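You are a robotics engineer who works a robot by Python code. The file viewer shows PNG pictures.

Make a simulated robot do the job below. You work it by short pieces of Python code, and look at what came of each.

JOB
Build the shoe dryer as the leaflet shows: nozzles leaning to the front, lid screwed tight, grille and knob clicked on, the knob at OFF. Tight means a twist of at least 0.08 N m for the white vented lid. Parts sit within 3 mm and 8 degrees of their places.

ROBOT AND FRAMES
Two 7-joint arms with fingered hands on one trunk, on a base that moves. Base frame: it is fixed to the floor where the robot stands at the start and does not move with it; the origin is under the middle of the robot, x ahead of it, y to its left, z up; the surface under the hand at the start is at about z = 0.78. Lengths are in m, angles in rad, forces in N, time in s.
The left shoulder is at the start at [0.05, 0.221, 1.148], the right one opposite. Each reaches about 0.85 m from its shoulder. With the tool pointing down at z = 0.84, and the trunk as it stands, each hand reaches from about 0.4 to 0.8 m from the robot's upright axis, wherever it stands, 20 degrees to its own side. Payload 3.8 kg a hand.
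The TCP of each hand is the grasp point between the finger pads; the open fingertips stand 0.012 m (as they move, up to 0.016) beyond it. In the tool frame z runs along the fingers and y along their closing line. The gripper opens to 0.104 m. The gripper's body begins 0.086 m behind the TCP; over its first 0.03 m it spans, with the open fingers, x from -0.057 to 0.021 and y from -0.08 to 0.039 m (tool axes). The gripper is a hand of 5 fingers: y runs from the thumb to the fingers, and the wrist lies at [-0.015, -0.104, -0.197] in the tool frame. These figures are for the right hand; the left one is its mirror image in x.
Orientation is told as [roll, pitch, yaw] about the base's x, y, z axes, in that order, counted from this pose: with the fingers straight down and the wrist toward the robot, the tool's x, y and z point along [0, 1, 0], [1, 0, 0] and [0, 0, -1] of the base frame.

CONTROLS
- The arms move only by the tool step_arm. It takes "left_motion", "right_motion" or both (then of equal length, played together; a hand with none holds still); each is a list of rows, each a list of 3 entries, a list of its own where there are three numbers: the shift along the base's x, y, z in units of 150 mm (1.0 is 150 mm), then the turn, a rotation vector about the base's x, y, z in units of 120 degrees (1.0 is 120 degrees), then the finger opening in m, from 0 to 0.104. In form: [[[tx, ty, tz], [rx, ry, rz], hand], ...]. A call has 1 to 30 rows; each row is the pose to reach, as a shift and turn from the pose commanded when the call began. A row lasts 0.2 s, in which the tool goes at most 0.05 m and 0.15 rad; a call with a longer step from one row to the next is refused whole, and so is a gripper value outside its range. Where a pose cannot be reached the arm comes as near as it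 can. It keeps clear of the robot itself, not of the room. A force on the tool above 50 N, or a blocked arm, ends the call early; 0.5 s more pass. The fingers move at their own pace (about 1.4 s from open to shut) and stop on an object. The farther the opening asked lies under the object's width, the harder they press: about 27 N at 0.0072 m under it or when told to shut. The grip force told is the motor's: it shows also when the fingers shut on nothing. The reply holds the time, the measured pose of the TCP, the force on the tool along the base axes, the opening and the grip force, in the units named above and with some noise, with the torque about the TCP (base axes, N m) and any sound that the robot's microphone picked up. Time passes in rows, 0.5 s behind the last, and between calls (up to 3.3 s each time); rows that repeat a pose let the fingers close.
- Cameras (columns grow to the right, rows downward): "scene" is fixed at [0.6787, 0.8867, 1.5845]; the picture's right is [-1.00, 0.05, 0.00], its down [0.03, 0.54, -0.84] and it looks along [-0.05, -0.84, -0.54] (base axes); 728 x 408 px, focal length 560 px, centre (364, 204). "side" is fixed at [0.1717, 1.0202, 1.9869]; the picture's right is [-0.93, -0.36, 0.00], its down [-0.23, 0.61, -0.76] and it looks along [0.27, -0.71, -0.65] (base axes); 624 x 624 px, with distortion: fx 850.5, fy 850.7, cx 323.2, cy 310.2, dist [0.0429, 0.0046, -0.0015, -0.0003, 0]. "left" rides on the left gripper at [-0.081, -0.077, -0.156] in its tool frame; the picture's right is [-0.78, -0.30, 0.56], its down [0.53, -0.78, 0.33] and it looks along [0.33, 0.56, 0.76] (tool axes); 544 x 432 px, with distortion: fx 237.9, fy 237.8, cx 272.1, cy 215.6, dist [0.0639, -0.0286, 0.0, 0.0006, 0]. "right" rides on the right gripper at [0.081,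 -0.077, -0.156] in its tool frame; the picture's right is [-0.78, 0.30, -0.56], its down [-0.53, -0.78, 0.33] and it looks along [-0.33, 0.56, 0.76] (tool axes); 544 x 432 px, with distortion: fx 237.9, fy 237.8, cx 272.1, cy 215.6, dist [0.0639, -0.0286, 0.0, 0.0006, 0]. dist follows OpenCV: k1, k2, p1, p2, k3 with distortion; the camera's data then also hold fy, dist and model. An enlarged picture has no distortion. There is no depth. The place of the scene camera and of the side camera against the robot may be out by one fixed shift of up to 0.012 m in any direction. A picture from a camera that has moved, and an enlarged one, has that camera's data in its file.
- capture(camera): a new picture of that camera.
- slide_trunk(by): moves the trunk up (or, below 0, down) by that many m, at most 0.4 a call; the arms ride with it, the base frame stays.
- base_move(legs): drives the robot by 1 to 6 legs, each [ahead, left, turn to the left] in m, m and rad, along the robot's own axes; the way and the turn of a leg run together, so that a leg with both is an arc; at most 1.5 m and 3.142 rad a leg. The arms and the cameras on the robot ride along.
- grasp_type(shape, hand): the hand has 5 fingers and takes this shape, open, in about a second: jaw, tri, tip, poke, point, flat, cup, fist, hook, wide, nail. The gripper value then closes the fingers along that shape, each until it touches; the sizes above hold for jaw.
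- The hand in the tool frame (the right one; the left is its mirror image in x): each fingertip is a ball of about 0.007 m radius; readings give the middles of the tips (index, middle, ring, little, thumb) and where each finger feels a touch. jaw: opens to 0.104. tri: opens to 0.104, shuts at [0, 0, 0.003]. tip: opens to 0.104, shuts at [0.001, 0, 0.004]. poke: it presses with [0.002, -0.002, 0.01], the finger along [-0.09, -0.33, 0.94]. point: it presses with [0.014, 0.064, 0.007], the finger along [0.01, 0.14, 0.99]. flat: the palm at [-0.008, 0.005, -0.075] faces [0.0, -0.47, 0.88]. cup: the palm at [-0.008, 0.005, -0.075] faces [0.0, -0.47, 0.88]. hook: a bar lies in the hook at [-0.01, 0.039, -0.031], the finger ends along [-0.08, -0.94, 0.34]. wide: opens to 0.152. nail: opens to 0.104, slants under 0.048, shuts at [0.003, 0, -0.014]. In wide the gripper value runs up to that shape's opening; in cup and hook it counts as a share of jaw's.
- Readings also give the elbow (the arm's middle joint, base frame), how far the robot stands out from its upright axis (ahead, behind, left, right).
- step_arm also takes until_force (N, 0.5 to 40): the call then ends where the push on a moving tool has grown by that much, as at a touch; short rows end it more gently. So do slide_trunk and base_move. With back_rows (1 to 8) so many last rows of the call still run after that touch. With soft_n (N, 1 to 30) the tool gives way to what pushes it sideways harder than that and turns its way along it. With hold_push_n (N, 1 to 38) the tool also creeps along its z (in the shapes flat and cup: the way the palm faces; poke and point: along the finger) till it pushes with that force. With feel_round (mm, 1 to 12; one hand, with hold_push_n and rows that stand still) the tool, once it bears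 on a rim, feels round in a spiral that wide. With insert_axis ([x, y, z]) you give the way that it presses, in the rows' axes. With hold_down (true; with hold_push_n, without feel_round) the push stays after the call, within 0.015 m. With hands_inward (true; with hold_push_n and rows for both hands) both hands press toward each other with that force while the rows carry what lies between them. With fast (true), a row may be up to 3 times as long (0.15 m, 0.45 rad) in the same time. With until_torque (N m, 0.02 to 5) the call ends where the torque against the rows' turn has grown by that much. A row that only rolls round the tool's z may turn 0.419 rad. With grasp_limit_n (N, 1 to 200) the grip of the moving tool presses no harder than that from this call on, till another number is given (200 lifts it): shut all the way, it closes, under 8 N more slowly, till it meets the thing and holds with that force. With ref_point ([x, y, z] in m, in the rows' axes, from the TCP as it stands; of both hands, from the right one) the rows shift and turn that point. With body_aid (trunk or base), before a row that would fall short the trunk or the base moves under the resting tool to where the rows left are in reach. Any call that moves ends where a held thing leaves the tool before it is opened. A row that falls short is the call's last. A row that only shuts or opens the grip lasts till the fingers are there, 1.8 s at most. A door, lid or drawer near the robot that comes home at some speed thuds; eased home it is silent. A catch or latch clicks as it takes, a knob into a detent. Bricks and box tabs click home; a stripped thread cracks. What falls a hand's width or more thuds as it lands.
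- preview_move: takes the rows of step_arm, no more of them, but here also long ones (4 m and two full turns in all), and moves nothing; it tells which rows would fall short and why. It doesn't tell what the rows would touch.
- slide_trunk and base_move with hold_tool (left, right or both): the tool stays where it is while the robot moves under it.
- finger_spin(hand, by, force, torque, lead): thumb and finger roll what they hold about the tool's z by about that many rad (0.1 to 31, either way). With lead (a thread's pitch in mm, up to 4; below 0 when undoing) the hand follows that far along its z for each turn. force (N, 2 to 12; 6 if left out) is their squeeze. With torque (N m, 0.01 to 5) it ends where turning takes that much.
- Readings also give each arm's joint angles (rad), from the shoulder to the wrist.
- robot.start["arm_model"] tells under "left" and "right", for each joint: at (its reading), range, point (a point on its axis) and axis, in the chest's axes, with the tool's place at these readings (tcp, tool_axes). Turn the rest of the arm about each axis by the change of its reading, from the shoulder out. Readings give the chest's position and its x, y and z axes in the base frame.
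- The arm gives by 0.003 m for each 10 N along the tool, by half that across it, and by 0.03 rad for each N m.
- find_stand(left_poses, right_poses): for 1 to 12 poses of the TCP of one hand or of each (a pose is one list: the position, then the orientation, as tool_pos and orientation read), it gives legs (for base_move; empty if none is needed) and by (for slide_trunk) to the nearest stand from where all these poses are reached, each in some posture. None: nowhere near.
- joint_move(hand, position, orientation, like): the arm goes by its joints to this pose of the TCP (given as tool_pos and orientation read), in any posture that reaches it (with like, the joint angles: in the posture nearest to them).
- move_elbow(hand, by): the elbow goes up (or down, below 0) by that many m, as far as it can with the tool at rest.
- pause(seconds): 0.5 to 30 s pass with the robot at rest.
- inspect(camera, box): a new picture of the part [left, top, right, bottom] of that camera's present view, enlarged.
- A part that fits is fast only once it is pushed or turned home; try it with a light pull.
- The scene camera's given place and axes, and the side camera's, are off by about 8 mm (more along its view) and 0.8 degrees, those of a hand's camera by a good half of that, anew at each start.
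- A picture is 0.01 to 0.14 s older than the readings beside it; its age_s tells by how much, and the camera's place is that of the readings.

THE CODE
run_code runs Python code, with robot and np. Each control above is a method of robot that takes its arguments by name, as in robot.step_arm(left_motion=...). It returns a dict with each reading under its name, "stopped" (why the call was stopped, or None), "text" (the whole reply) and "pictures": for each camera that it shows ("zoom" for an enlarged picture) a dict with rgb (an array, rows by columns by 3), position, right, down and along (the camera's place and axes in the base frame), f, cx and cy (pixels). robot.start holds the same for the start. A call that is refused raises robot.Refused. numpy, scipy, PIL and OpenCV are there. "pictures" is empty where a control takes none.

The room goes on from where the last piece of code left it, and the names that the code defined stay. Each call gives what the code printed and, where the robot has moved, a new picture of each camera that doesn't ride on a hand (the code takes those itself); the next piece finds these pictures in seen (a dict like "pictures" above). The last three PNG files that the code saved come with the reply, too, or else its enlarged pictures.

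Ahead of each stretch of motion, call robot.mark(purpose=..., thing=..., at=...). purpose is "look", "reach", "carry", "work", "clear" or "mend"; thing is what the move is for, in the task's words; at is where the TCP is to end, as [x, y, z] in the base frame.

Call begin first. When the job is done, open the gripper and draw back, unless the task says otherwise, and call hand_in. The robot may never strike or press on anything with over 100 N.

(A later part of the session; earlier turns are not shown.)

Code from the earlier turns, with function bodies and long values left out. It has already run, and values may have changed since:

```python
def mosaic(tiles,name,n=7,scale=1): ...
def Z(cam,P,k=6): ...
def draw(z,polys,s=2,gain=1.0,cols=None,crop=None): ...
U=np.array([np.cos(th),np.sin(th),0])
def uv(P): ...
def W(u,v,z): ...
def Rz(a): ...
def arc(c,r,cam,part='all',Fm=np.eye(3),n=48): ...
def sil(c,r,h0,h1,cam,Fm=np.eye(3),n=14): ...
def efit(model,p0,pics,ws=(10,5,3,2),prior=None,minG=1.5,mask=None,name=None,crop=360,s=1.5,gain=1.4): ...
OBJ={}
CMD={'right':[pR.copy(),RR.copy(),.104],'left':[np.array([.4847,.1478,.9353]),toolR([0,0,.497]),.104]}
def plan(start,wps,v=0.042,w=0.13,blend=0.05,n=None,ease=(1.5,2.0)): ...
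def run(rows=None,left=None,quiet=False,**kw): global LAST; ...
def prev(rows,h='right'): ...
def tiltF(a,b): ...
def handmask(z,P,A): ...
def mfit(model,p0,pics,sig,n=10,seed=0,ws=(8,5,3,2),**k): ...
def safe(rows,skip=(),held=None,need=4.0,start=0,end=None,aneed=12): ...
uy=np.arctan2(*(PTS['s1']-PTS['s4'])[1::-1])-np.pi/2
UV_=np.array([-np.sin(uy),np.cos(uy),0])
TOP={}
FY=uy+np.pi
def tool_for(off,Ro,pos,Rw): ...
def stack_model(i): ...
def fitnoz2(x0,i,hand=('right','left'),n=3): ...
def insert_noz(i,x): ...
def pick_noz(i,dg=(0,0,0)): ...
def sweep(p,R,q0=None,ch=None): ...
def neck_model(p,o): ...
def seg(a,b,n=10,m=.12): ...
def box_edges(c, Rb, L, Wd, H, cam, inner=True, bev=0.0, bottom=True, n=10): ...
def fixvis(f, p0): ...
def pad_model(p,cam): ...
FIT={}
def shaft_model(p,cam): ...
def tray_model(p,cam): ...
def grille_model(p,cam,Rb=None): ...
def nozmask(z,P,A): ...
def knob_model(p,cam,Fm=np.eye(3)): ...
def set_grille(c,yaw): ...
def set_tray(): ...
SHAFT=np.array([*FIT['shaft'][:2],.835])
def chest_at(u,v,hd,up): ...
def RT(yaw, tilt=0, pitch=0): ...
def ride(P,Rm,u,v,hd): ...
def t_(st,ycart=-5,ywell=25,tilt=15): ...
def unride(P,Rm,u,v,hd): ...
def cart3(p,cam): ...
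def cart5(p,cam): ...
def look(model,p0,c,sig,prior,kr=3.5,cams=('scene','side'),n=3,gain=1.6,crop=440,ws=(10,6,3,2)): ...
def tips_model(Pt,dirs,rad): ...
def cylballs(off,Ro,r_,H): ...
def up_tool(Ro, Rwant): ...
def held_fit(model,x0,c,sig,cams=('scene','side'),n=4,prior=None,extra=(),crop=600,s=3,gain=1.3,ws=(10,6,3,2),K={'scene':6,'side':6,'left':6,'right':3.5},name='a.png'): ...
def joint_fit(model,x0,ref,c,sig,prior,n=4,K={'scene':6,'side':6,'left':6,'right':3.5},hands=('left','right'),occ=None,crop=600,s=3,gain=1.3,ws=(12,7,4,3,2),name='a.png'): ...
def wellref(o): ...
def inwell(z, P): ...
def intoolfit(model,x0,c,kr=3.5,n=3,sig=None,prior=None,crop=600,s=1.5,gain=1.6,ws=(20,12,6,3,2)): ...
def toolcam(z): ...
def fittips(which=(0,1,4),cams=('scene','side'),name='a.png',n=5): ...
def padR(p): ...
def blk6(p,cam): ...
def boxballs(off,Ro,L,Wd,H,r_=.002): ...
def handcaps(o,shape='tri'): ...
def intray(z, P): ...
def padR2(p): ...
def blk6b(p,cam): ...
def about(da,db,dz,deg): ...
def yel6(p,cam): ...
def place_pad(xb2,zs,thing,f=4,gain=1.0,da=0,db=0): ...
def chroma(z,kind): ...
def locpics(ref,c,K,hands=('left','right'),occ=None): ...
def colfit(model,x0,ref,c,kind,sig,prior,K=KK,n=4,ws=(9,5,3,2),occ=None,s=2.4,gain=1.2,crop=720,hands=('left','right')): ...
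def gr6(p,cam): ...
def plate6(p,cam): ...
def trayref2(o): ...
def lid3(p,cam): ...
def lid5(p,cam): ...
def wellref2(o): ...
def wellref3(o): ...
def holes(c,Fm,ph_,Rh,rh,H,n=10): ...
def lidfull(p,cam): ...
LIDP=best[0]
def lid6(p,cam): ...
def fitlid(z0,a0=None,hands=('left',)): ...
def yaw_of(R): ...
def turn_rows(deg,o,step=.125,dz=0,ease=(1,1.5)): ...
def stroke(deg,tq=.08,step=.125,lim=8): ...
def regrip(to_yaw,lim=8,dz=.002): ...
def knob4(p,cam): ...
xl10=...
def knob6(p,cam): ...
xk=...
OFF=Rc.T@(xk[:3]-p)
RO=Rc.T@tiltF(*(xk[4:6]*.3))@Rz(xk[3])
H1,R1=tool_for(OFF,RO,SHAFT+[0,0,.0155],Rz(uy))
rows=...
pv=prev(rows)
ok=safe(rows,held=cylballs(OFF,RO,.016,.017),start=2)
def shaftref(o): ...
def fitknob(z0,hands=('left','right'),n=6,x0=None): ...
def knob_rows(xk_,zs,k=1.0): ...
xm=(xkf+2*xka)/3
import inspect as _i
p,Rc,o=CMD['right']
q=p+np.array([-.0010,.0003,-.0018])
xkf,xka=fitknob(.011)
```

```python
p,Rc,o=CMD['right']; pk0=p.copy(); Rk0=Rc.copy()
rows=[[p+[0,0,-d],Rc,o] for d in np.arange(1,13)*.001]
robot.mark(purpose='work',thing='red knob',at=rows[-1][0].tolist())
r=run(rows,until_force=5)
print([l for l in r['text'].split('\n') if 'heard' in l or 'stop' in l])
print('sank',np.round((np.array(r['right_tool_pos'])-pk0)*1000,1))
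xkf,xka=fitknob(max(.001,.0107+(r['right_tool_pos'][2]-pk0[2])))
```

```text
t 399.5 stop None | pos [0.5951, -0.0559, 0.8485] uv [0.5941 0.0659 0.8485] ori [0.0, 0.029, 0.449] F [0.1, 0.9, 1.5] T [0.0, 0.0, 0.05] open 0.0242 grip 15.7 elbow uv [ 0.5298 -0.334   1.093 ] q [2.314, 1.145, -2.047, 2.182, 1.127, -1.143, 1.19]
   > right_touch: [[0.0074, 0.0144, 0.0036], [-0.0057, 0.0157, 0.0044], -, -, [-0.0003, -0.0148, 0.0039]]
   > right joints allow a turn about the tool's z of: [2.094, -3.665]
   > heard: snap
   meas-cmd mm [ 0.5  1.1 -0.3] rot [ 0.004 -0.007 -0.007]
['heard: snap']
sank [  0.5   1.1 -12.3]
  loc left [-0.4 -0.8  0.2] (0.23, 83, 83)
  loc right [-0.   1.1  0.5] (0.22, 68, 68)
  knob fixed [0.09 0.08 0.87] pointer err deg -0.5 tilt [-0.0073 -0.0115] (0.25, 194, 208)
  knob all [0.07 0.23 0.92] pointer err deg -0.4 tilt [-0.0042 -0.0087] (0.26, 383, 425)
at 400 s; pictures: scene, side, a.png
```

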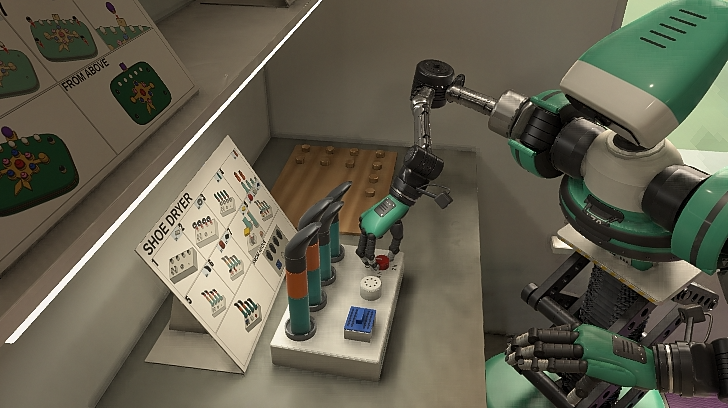

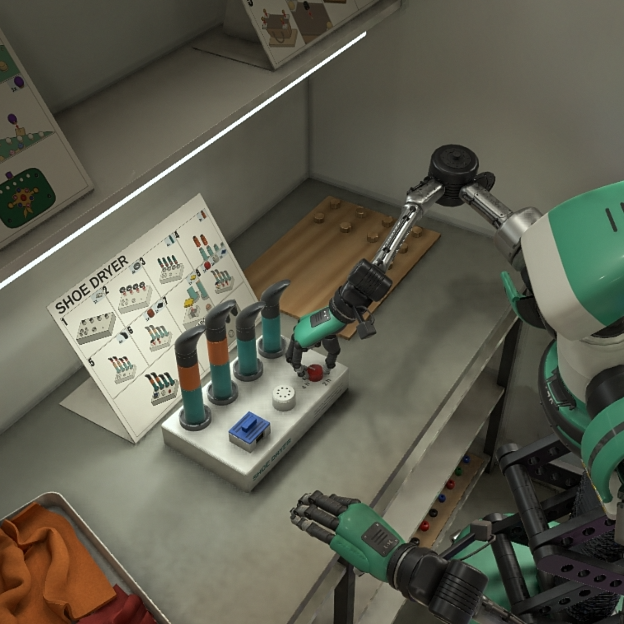

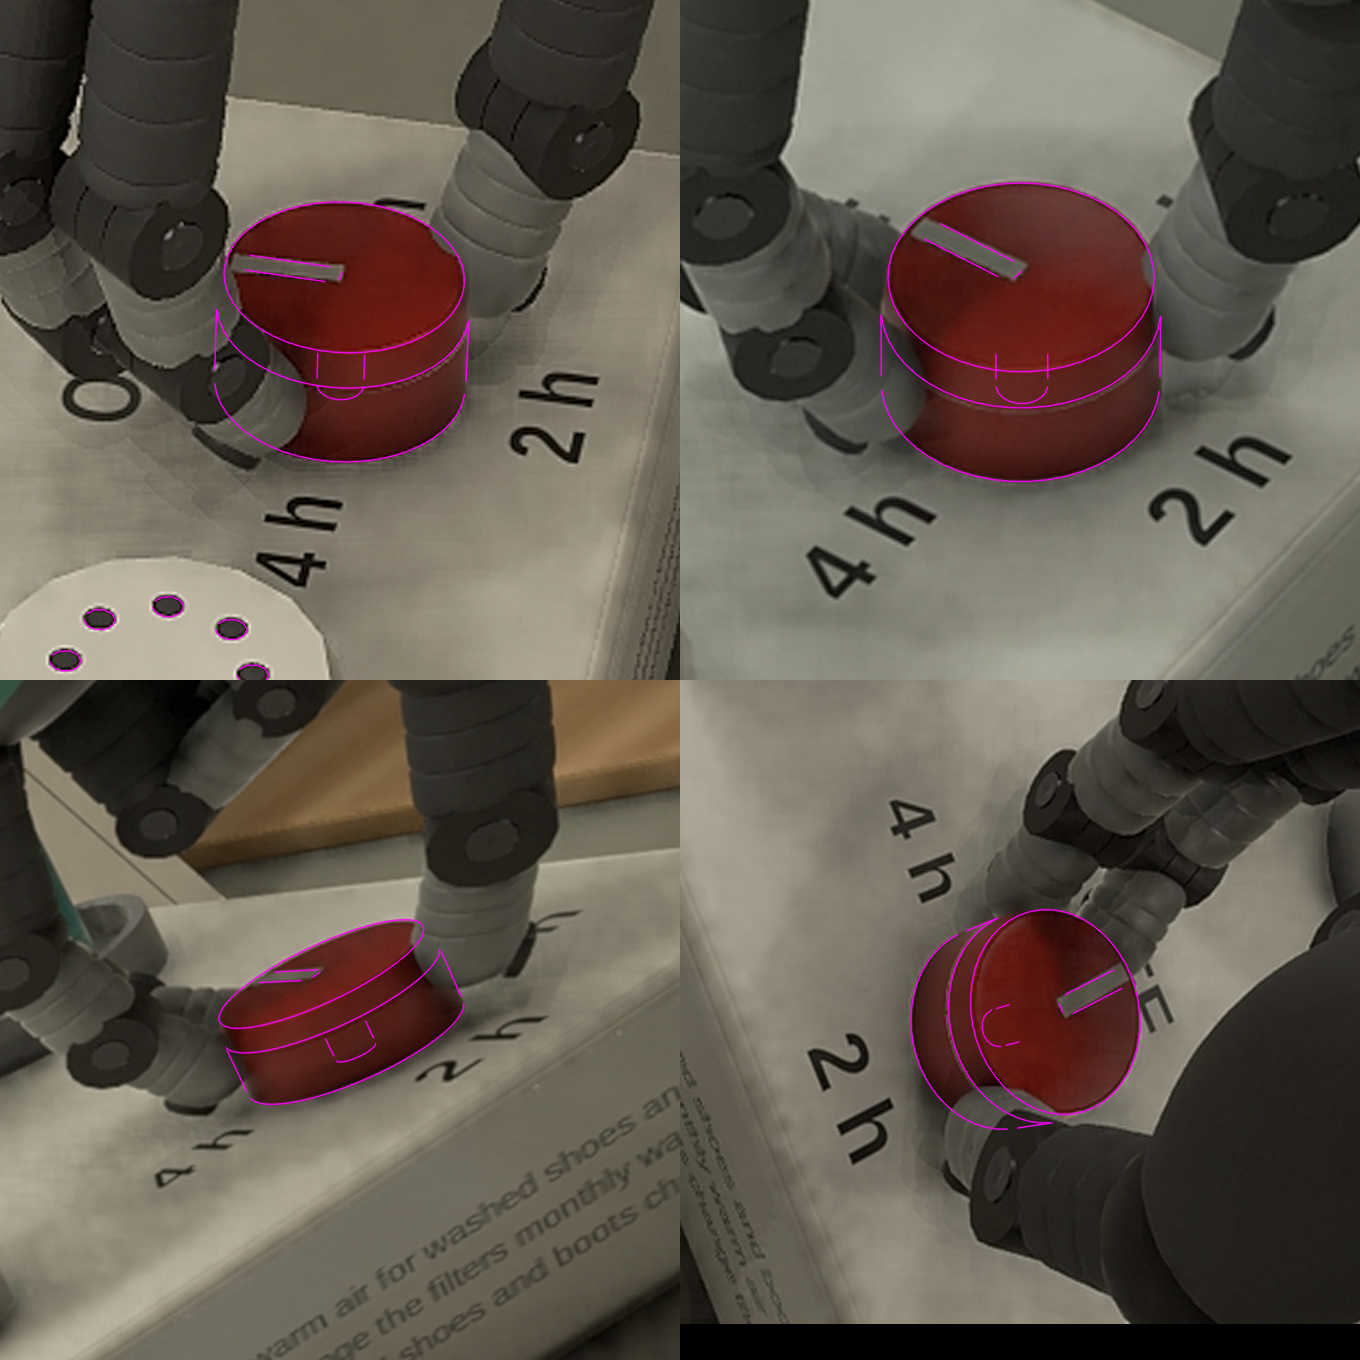

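```python
p,Rc,o=CMD['right']; pk1=p.copy()
rows=[[p+[0,0,d],Rc,o] for d in (.001,.002,.003,.0035,.0035,.0035)]
robot.mark(purpose='work',thing='red knob',at=rows[-1][0].tolist())
r=run(rows,until_force=5)
print([l for l in r['text'].split('\n') if 'heard' in l or 'stop' in l])
xkf,xka=fitknob(.001)
```

```text
t 400.9 stop None | pos [0.5951, -0.0561, 0.8514] uv [0.5941 0.0657 0.8514] ori [-0.001, 0.035, 0.448] F [-0.7, 3.6, -3.5] T [0.03, -0.01, 0.04] open 0.024 grip 15.9 elbow uv [ 0.5298 -0.334   1.093 ] q [2.316, 1.147, -2.044, 2.182, 1.136, -1.147, 1.183]
   > left_mean force: [-0.03, -0.14, 0.49]
   > right_mean force: [-0.33, 2.23, -3.66]
   > right_touch: [[0.007, 0.0152, 0.0039], [-0.0058, 0.0149, 0.0036], -, -, [0.0008, -0.0146, 0.0041]]
   > right joints allow a turn about the tool's z of: [2.094, -3.665]
   meas-cmd mm [ 0.5  0.9 -0.9] rot [ 0.    -0.002 -0.008]
[]
  loc left [ 0.1 -0.3  0.5] (0.03, 83, 83)
  loc right [ 0.3 -0.5  0.1] (0.21, 75, 75)
  knob fixed [0.1  0.05 0.52] pointer err deg -0.5 tilt [-0.0084 -0.0088] (0.25, 195, 207)
  knob all [0.   0.13 0.56] pointer err deg 0.1 tilt [-0.007  -0.0055] (0.28, 371, 416)
at 401 s; pictures: scene, side, a.png
```

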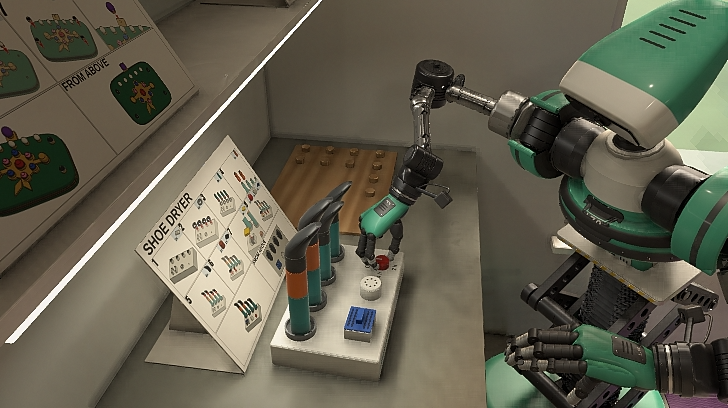

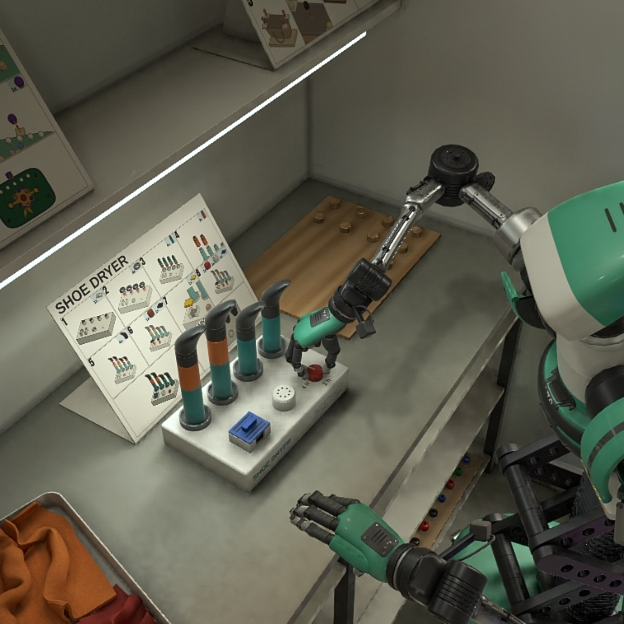

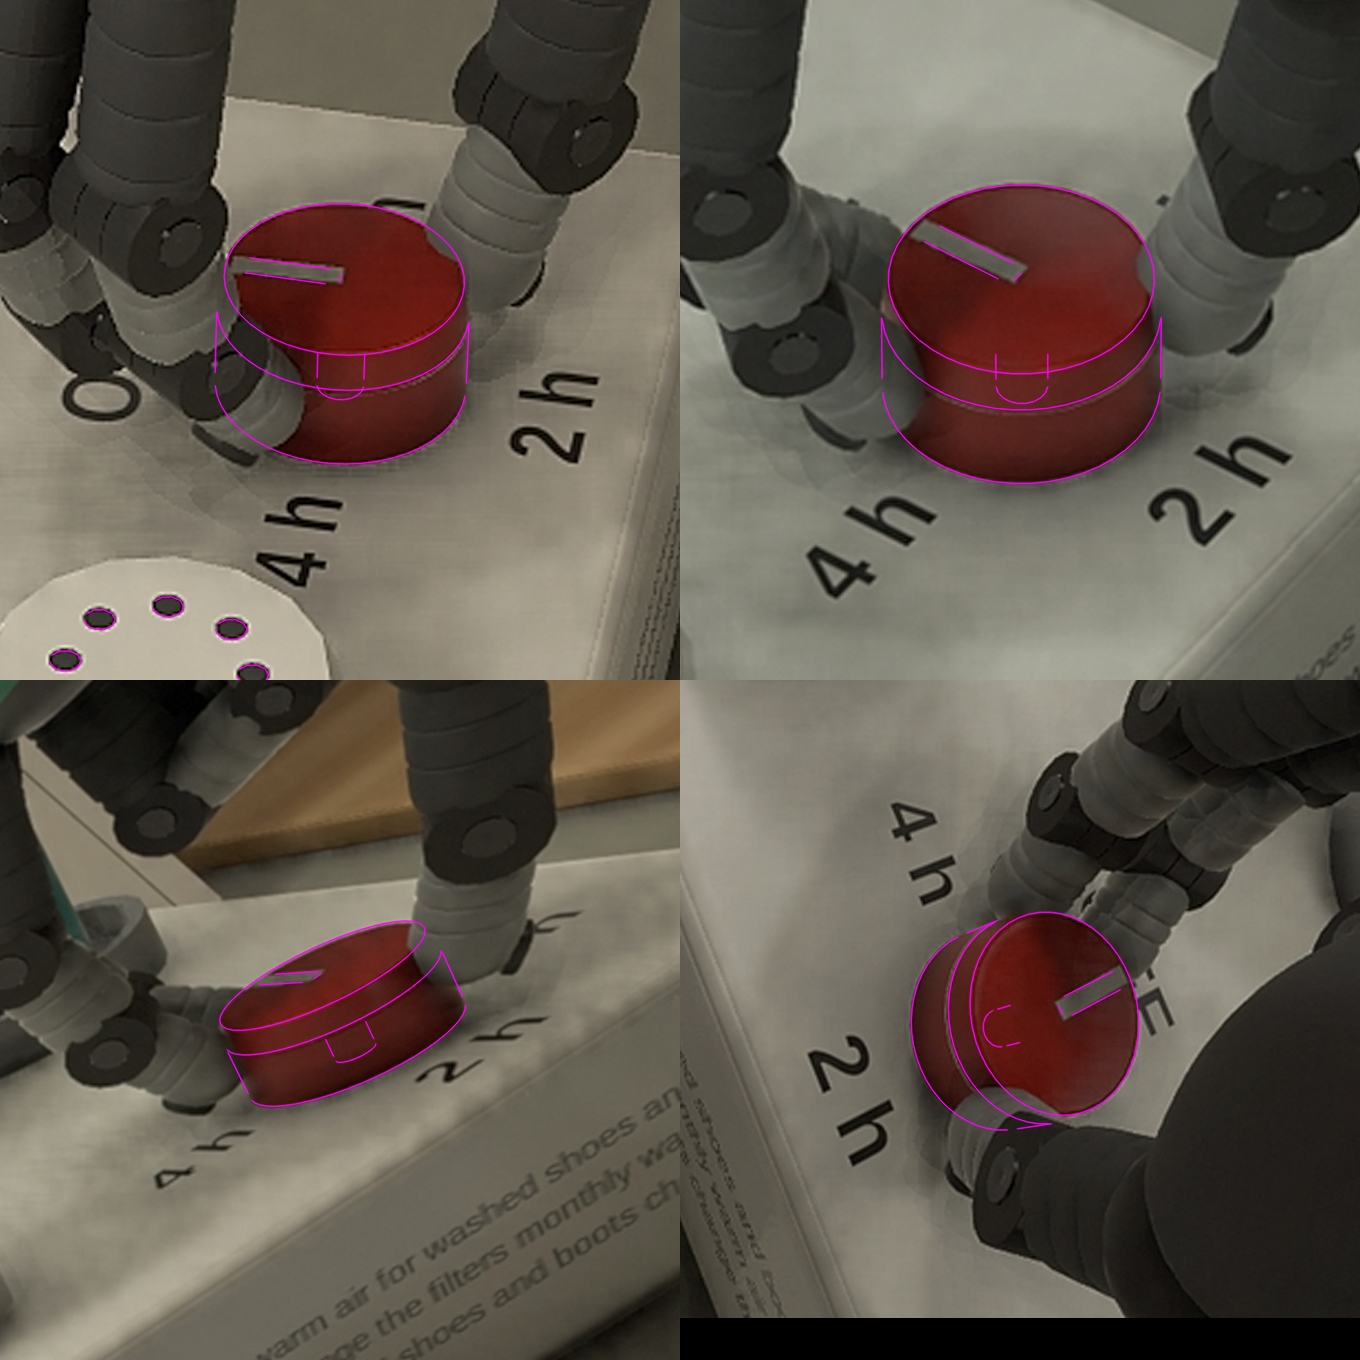

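```python
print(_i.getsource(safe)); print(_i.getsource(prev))
p,Rc,o=CMD['right']
st=[p.copy(),Rc.copy(),.05]
print(uv(p))
rows_out=plan(st,[(p+[0,0,.055],Rc,.05),(W(.50,-.04,.95),Rc,.08)],v=.035,blend=.03)
print(len(rows_out))
print(safe(rows_out,start=st))
print(prev(rows_out))
```

```text
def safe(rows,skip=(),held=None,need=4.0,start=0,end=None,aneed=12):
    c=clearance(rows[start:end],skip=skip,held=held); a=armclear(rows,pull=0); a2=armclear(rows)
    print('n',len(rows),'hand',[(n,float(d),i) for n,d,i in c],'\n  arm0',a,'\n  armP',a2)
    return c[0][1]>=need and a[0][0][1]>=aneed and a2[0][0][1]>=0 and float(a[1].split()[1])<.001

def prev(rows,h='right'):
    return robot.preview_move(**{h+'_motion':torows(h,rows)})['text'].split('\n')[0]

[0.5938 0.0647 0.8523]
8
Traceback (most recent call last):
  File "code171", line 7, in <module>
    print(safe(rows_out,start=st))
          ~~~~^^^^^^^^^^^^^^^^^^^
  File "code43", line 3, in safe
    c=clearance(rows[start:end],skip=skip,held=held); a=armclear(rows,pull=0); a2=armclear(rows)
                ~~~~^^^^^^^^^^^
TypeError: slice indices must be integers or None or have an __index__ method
at 401 s; pictures: none, as the robot has not moved
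```

```python
print(safe(rows_out))
print(prev(rows_out))
for w in rows_out: print(np.round(uv(w[0]),3),round(w[2],3))
```

```text
n 8 hand [('unit', 15.2, 0), ('shaft', 23.4, 0), ('N4', 24.9, 2), ('lid', 32.8, 0)] 
  arm0 ([('N4', 118, 0), ('wall', 124, 7), ('N3', 160, 0)], 'ikerr 0.0130 dmax 0.343', array([ 2.6 ,  1.48, -1.83,  2.51,  1.52, -1.53,  1.06]), array([ 0.483, -0.417,  1.071]), 88) 
  armP ([('N4', 118, 0), ('wall', 126, 7), ('N3', 160, 0)], 'ikerr 0.0130 dmax 0.343', array([ 2.38,  1.49, -1.61,  2.51,  1.51, -1.55,  1.05]), array([ 0.485, -0.415,  1.067]), 87)
False
right hand would fall short: row 7, 8 (row 7: joint 4 at its end (1 is at the shoulder); short by 0.018 m and 0.0 rad; the last pose is in reach with the trunk moved by -0.1 m; with body_aid the robot looks for a place from which the rows are in reach)
[0.594 0.065 0.863] 0.05
[0.593 0.064 0.891] 0.05
[0.579 0.049 0.913] 0.055
[0.56  0.027 0.923] 0.061
[0.54  0.004 0.932] 0.067
[ 0.52  -0.018  0.941] 0.074
[ 0.505 -0.034  0.948] 0.078
[ 0.5  -0.04  0.95] 0.08
at 401 s; pictures: scene, side
```

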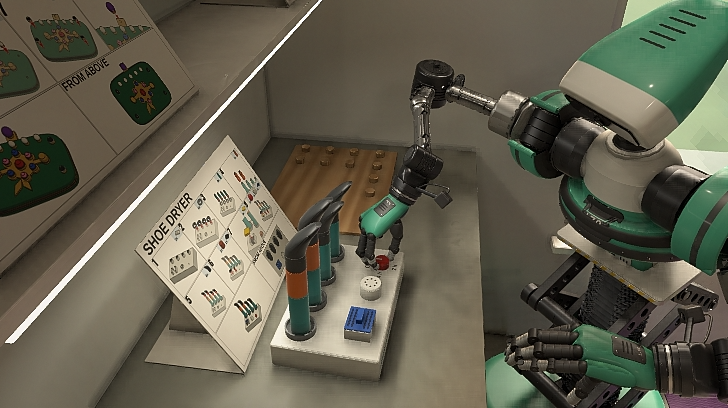

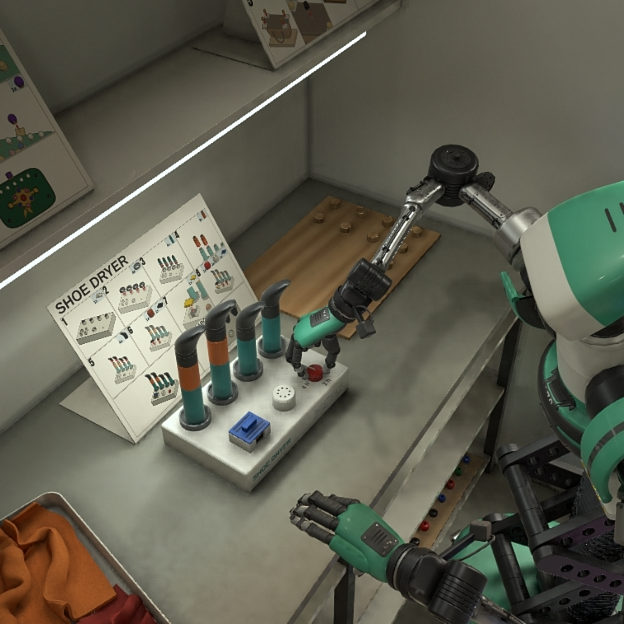

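```python
for e in [(.48,.07,.96),(.47,.08,.95),(.49,.05,.96),(.46,.10,.96)]:
    rows_out=plan(st,[(p+[0,0,.045],Rc,.05),(W(*e),Rc,.09)],v=.035,blend=.025)
    print(e,safe(rows_out)); print(prev(rows_out))
```

```text
n 7 hand [('unit', 15.7, 0), ('shaft', 23.6, 0), ('N4', 27.0, 1), ('lid', 32.9, 0)] 
  arm0 ([('N4', 118, 0), ('N3', 160, 0), ('T4', 179, 0)], 'ikerr 0.0000 dmax 0.341', array([ 2.49,  1.02, -1.77,  2.36,  1.46, -1.46,  1.37]), array([ 0.526, -0.31 ,  1.141]), 103) 
  armP ([('N4', 118, 0), ('N3', 160, 0), ('T4', 179, 0)], 'ikerr 0.0000 dmax 0.341', array([ 2.27,  1.03, -1.55,  2.36,  1.4 , -1.56,  1.36]), array([ 0.538, -0.302,  1.112]), 96)
(0.48, 0.07, 0.96) True
every row is in reach
n 7 hand [('unit', 16.0, 0), ('shaft', 23.7, 0), ('N4', 27.4, 1), ('lid', 32.9, 0)] 
  arm0 ([('N4', 118, 0), ('N3', 160, 0), ('T4', 179, 0)], 'ikerr 0.0000 dmax 0.341', array([ 2.43,  0.97, -1.74,  2.36,  1.42, -1.47,  1.43]), array([ 0.531, -0.294,  1.139]), 103) 
  armP ([('N4', 118, 0), ('N3', 160, 0), ('T4', 179, 0)], 'ikerr 0.0000 dmax 0.341', array([ 2.25,  0.98, -1.57,  2.36,  1.37, -1.56,  1.41]), array([ 0.541, -0.288,  1.114]), 97)
(0.47, 0.08, 0.95) True
every row is in reach
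n 7 hand [('unit', 15.2, 0), ('shaft', 23.4, 0), ('N4', 27.1, 1), ('lid', 32.7, 0)] 
  arm0 ([('N4', 118, 0), ('N3', 160, 0), ('T4', 178, 0)], 'ikerr 0.0000 dmax 0.341', array([ 2.49,  1.11, -1.77,  2.39,  1.45, -1.47,  1.31]), array([ 0.522, -0.334,  1.128]), 100) 
  armP ([('N4', 118, 0), ('N3', 160, 0), ('T4', 178, 0)], 'ikerr 0.0000 dmax 0.341', array([ 2.28,  1.12, -1.56,  2.39,  1.41, -1.55,  1.3 ]), array([ 0.531, -0.327,  1.105]), 95)
(0.49, 0.05, 0.96) True
every row is in reach
n 8 hand [('unit', 15.1, 0), ('shaft', 23.3, 0), ('N4', 27.4, 1), ('lid', 32.7, 0)] 
  arm0 ([('N4', 118, 0), ('N3', 160, 0), ('T4', 178, 0)], 'ikerr 0.0000 dmax 0.342', array([ 2.48,  0.88, -1.77,  2.3 ,  1.46, -1.45,  1.46]), array([ 0.528, -0.272,  1.16 ]), 107) 
  armP ([('N4', 118, 0), ('N3', 160, 0), ('T4', 178, 0)], 'ikerr 0.0000 dmax 0.342', array([ 2.2 ,  0.89, -1.49,  2.3 ,  1.37, -1.61,  1.44]), array([ 0.546, -0.259,  1.114]), 97)
(0.46, 0.1, 0.96) True
every row is in reach
at 401 s; pictures: scene, side
```

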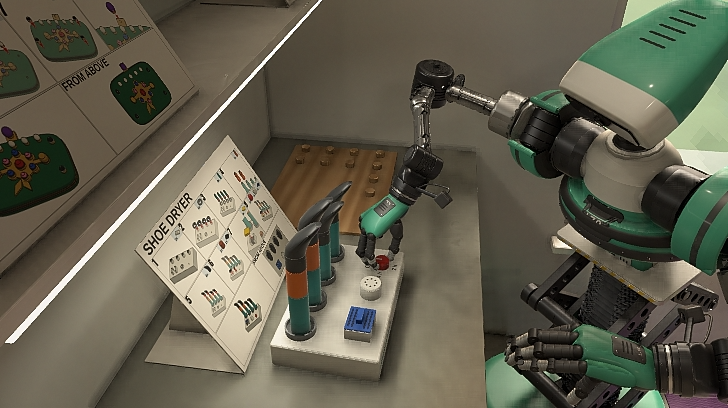

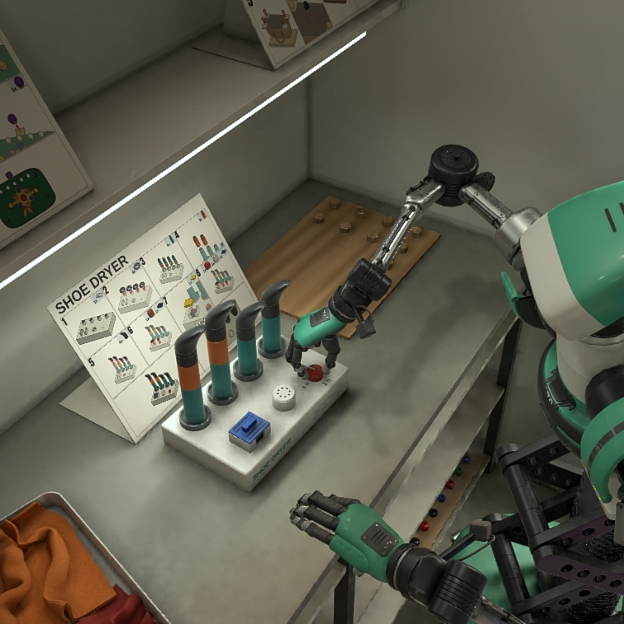

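```python
rows_out=plan(st,[(p+[0,0,.045],Rc,.05),(W(.47,.075,.96),Rc,.10)],v=.035,blend=.025)
assert safe(rows_out)
robot.mark(purpose='clear',thing='red knob',at=rows_out[-1][0].tolist())
r=run([[p,Rc,.05]])
print([l for l in r['text'].split('\n') if 'heard' in l or 'stop' in l])
if r['stopped'] is None and r['right_opening']>.04:
    r=run(rows_out)
    print([l for l in r['text'].split('\n') if 'heard' in l or 'stop' in l])
xkf,xka=fitknob(.001,hands=('left','right'))
```

```text
n 7 hand [('unit', 16.2, 0), ('shaft', 23.8, 0), ('N4', 27.1, 1), ('lid', 33.0, 0)] 
  arm0 ([('N4', 118, 0), ('N3', 160, 0), ('T4', 179, 0)], 'ikerr 0.0000 dmax 0.341', array([ 2.48,  0.99, -1.75,  2.36,  1.46, -1.47,  1.41]), array([ 0.527, -0.301,  1.145]), 104) 
  armP ([('N4', 118, 0), ('N3', 160, 0), ('T4', 179, 0)], 'ikerr 0.0000 dmax 0.341', array([ 2.27,  1.  , -1.54,  2.36,  1.4 , -1.57,  1.39]), array([ 0.539, -0.292,  1.115]), 97)
t 403.0 stop None | pos [0.5947, -0.0566, 0.8513] uv [0.5938 0.0652 0.8513] ori [0.0, 0.032, 0.449] F [0.1, -0.1, 1.2] T [-0.01, -0.01, 0.0] open 0.0492 grip 0.1 elbow uv [ 0.5311 -0.3327  1.0943] q [2.314, 1.148, -2.044, 2.183, 1.133, -1.148, 1.185]
   > left_mean force: [0.02, -0.02, -0.02]
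   > right_mean force: [-0.4, 0.24, -0.62]
   > right joints allow a turn about the tool's z of: [2.094, -3.665]
   meas-cmd mm [ 0.1  0.4 -1. ] rot [ 0.003 -0.004 -0.007]
[]
t 404.9 stop None | pos [0.4755, -0.0208, 0.9615] uv [0.4698 0.0761 0.9615] ori [-0.003, 0.033, 0.45] F [0.0, -0.1, -0.1] T [0.01, 0.01, -0.03] open 0.0954 grip 0.0 elbow uv [ 0.5201 -0.3033  1.155 ] q [2.546, 0.977, -1.813, 2.361, 1.477, -1.44, 1.419]
   > right joints allow a turn about the tool's z of: [2.269, -4.014]
   meas-cmd mm [0.1 1.1 1.5] rot [-0.001 -0.005 -0.006]
[]
  loc left [ 0.  -0.4  0.4] (0.24, 83, 83)
  loc right [-0.3 -0.6 -1. ] (0.25, 83, 83)
  knob fixed [ 0.12 -0.04  0.35] pointer err deg -1.1 tilt [-0.0032 -0.0025] (0.28, 222, 254)
  knob all [ 0.11 -0.    0.35] pointer err deg -0.9 tilt [-0.0019  0.0015] (0.26, 446, 488)
at 405 s; pictures: scene, side, a.png
```

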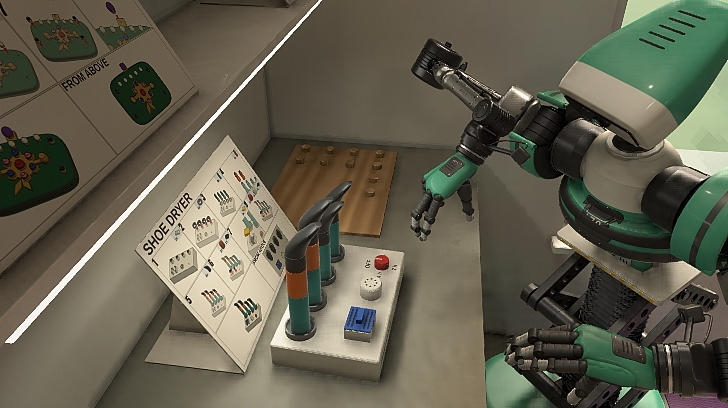

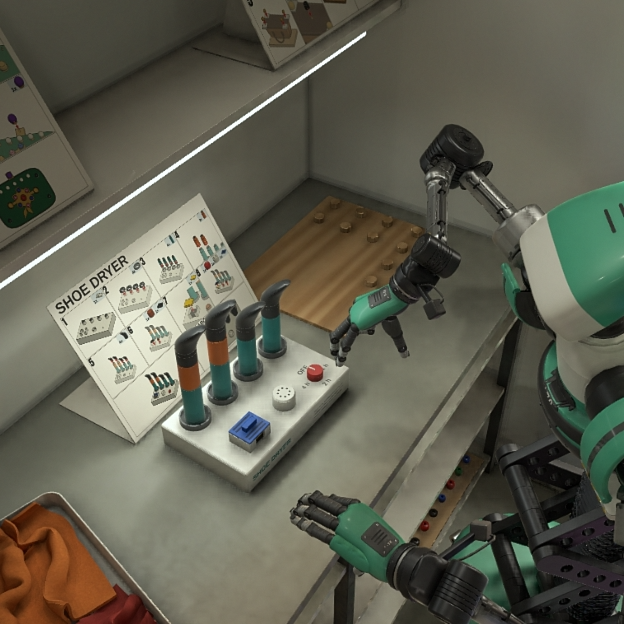

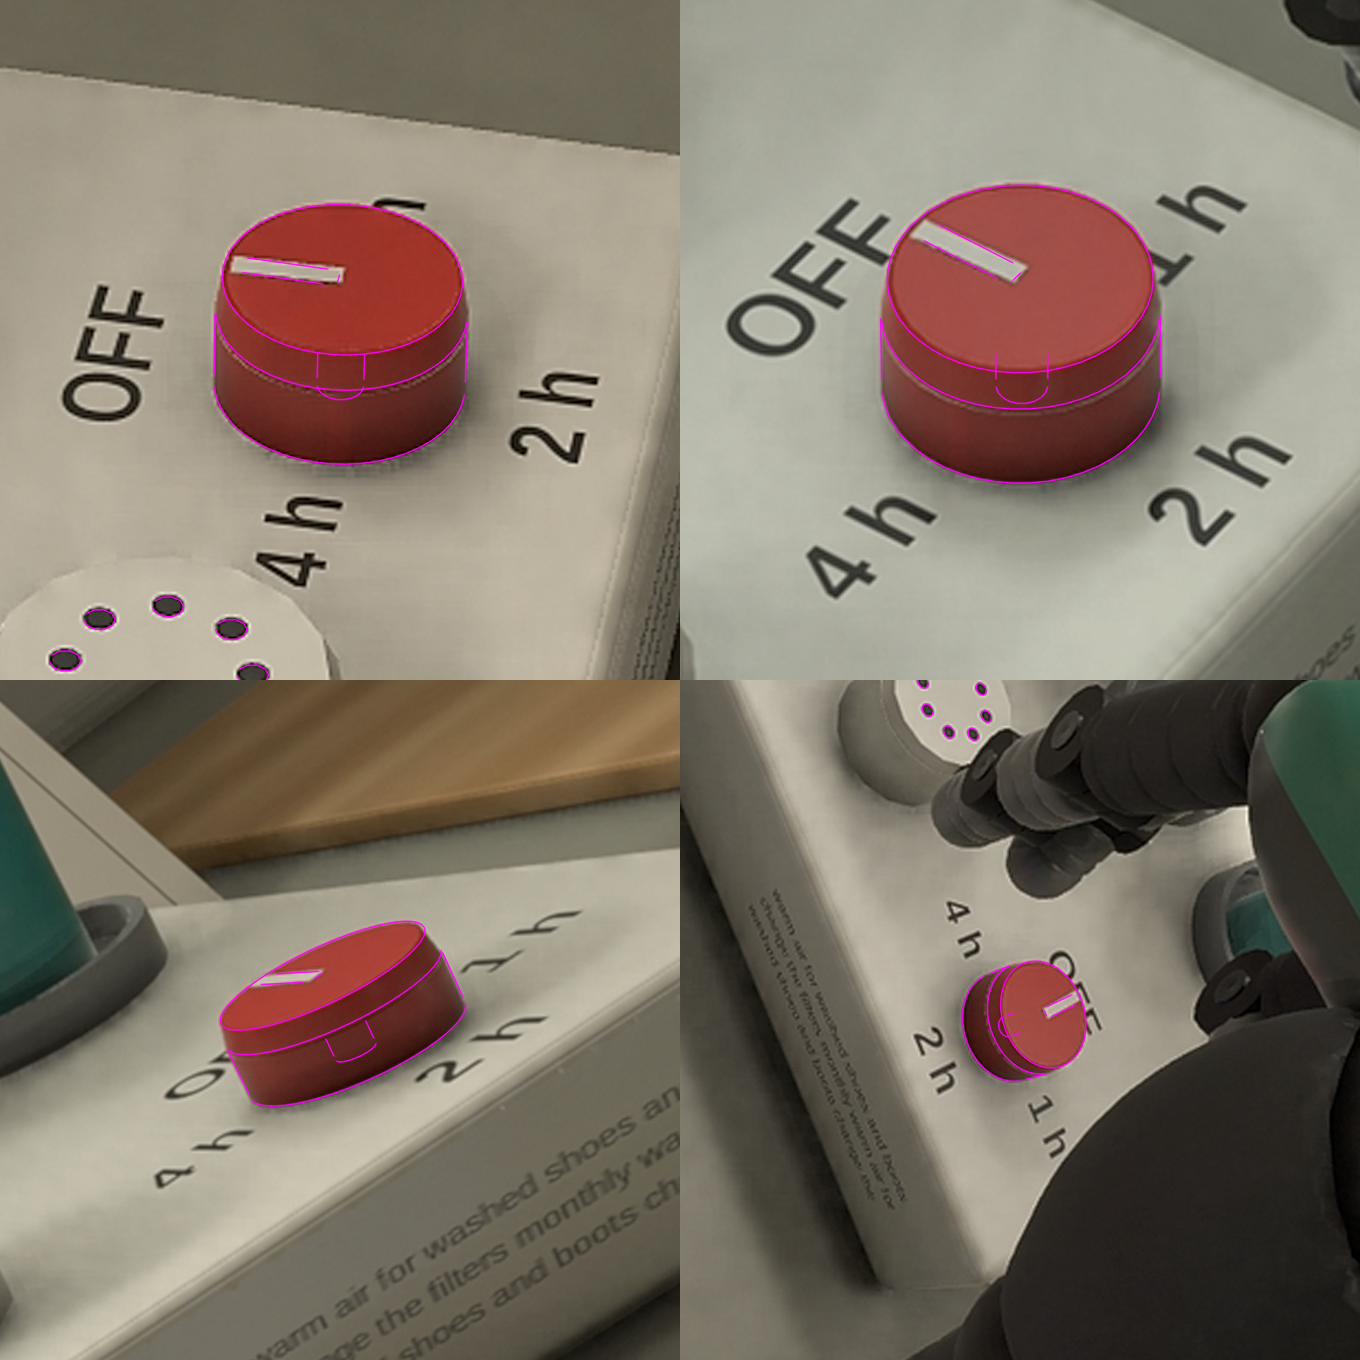

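```python
for i in range(4):
    try:
        res=fitnoz2([*(TOP[i]-[0,0,.02]),FY,0,0],i,hand=('left',))
    except Exception as e:
        print(i,'err',e)
try:
    res=fitlid(.0015,xl10[5],hands=())
except Exception as e: print('lid err',e)
from PIL import Image as _Im
a=robot.inspect(camera='side',box=[150,260,370,500])['pictures']['zoom']['rgb']
b=robot.inspect(camera='scene',box=[240,170,440,390])['pictures']['zoom']['rgb']
c=robot.inspect(camera='side',box=[40,185,280,450])['pictures']['zoom']['rgb']
def _rs(x,h): 
    im=_Im.fromarray(x); return np.array(im.resize((int(im.width*h/im.height),h),_Im.LANCZOS))
_Im.fromarray(np.hstack([_rs(a,950),_rs(b,950)])).save('f1.png')
_Im.fromarray(_rs(c,1300)).save('f2.png')
d=robot.capture(camera='left')['pictures']['left']['rgb']
_Im.fromarray(_rs(d,864)).save('f3.png')
```

```text
0 err 0
  localize left [ 6.1439 -2.6373 -1.5098] (0.17, 53, 60)
nozzle off mm [ -0.6591   0.8311 -19.9152] yaw err deg -0.62 tilt [-0.0031 -0.006 ] (0.38, 169, 187)
  localize left [ 6.1237 -3.7951 -1.4249] (0.06, 48, 57)
nozzle off mm [  1.0959  -0.1457 -20.1739] yaw err deg 0.84 tilt [ 0.0014 -0.0043] (0.58, 163, 192)
  localize left [ 7.3432 -6.1535 -2.61  ] (0.21, 52, 60)
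nozzle off mm [ -0.4875   0.3885 -19.8181] yaw err deg -1.87 tilt [-0.0043  0.0006] (0.46, 160, 198)
  lid fixed [ 0.08 -0.    1.4 ] tilt [0.0059 0.0021] holes deg 36.4 (0.26, 316, 357)
  lid all [ 0.09 -0.01  1.39] tilt [0.0061 0.002 ] holes deg 36.3 (0.26, 317, 356)
at 405 s; pictures: a.png, f2.png, f3.png
```

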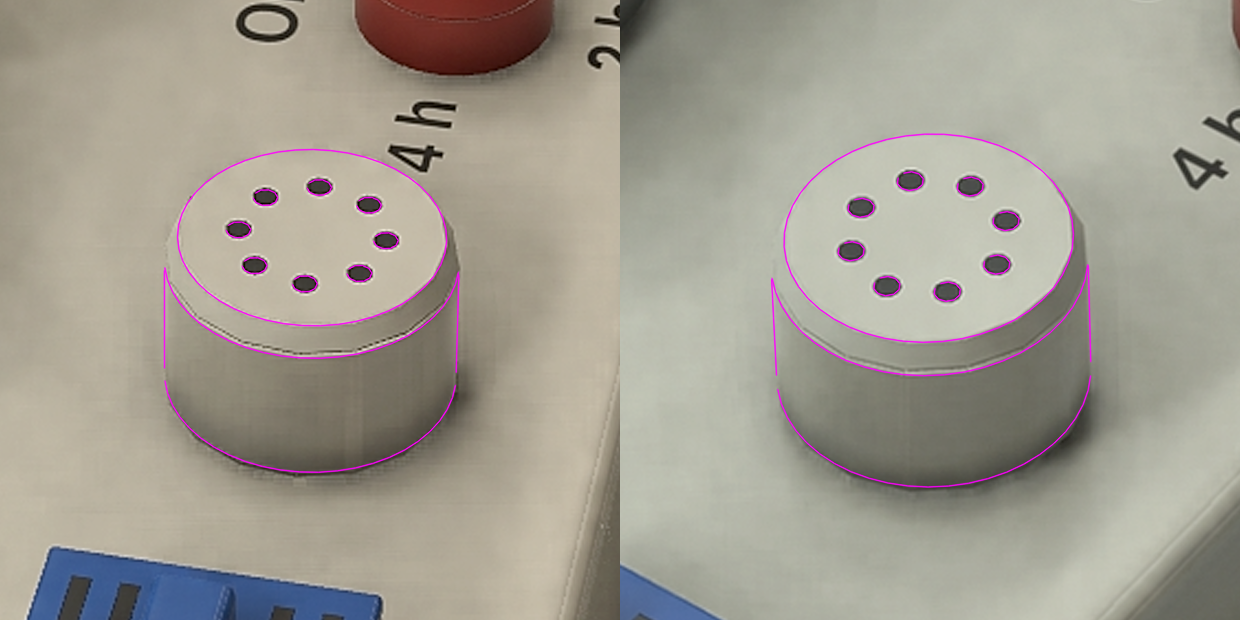

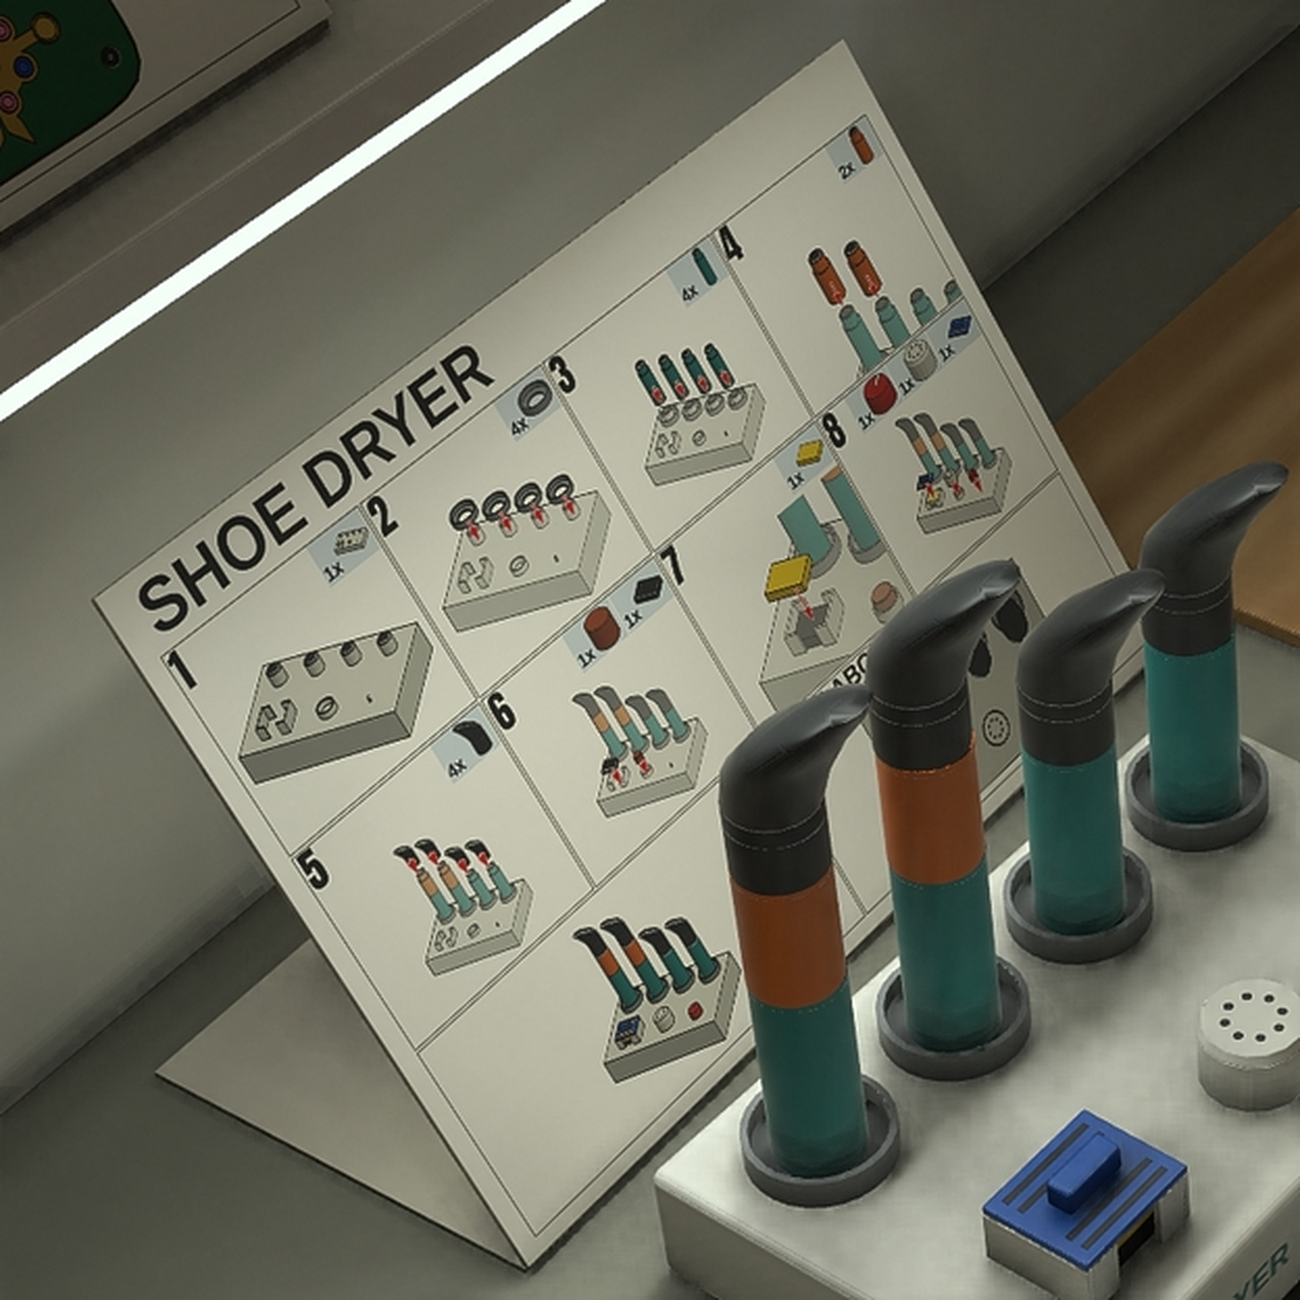

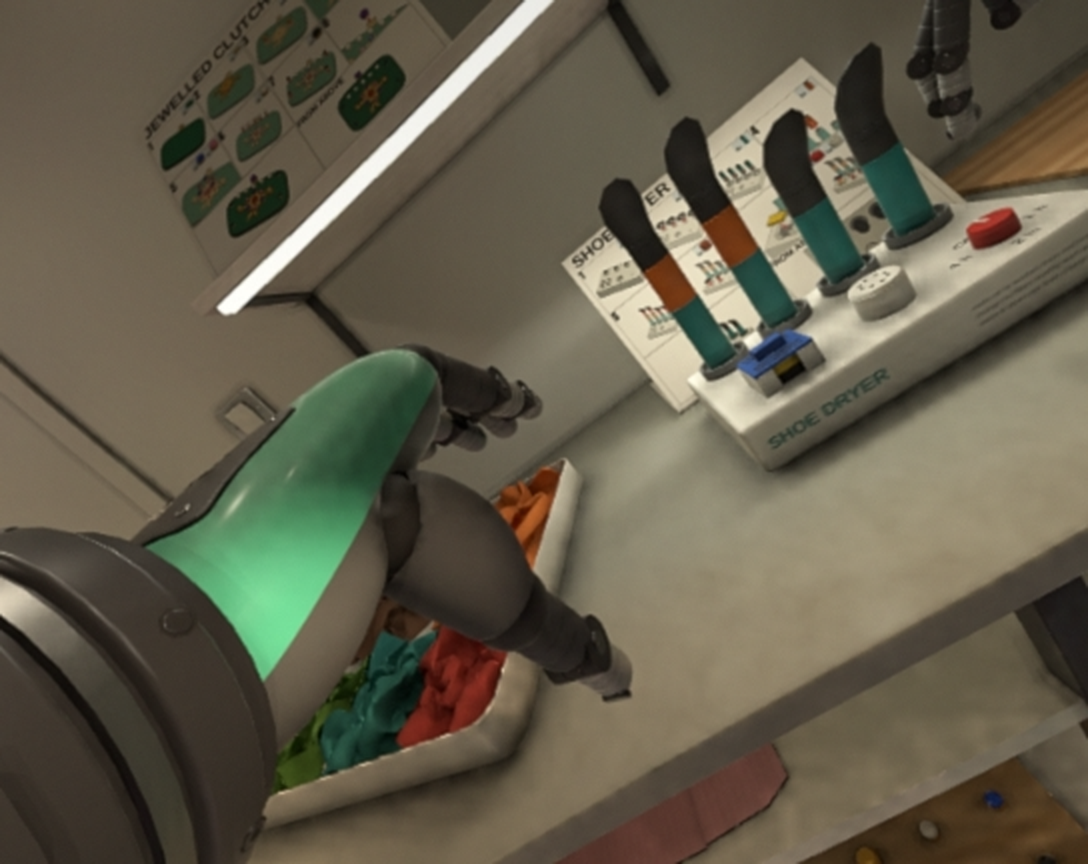

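```python
res=fitnoz2([*(TOP[4]-[0,0,.02]),FY,0,0],4,hand=('left',))
a=robot.inspect(camera='side',box=[205,385,295,475])['pictures']['zoom']['rgb']
b=robot.inspect(camera='scene',box=[325,290,395,355])['pictures']['zoom']['rgb']
c=robot.inspect(camera='left',box=[350,140,440,215])['pictures']['zoom']['rgb']
_Im.fromarray(np.hstack([_rs(a,560),_rs(b,560),_rs(c,560)])).save('g1.png')
a=robot.inspect(camera='side',box=[150,260,370,500])['pictures']['zoom']['rgb']
b=robot.inspect(camera='scene',box=[240,170,440,390])['pictures']['zoom']['rgb']
_Im.fromarray(np.hstack([_rs(a,950),_rs(b,950)])).save('g2.png')
```

```text
localize left [ 0.069  -0.1296 -0.3496] (0.34, 47, 58)
nozzle off mm [  0.8159  -0.4025 -20.3602] yaw err deg -0.31 tilt [-0.0022 -0.0012] (0.51, 179, 210)
at 405 s; pictures: a.png
```

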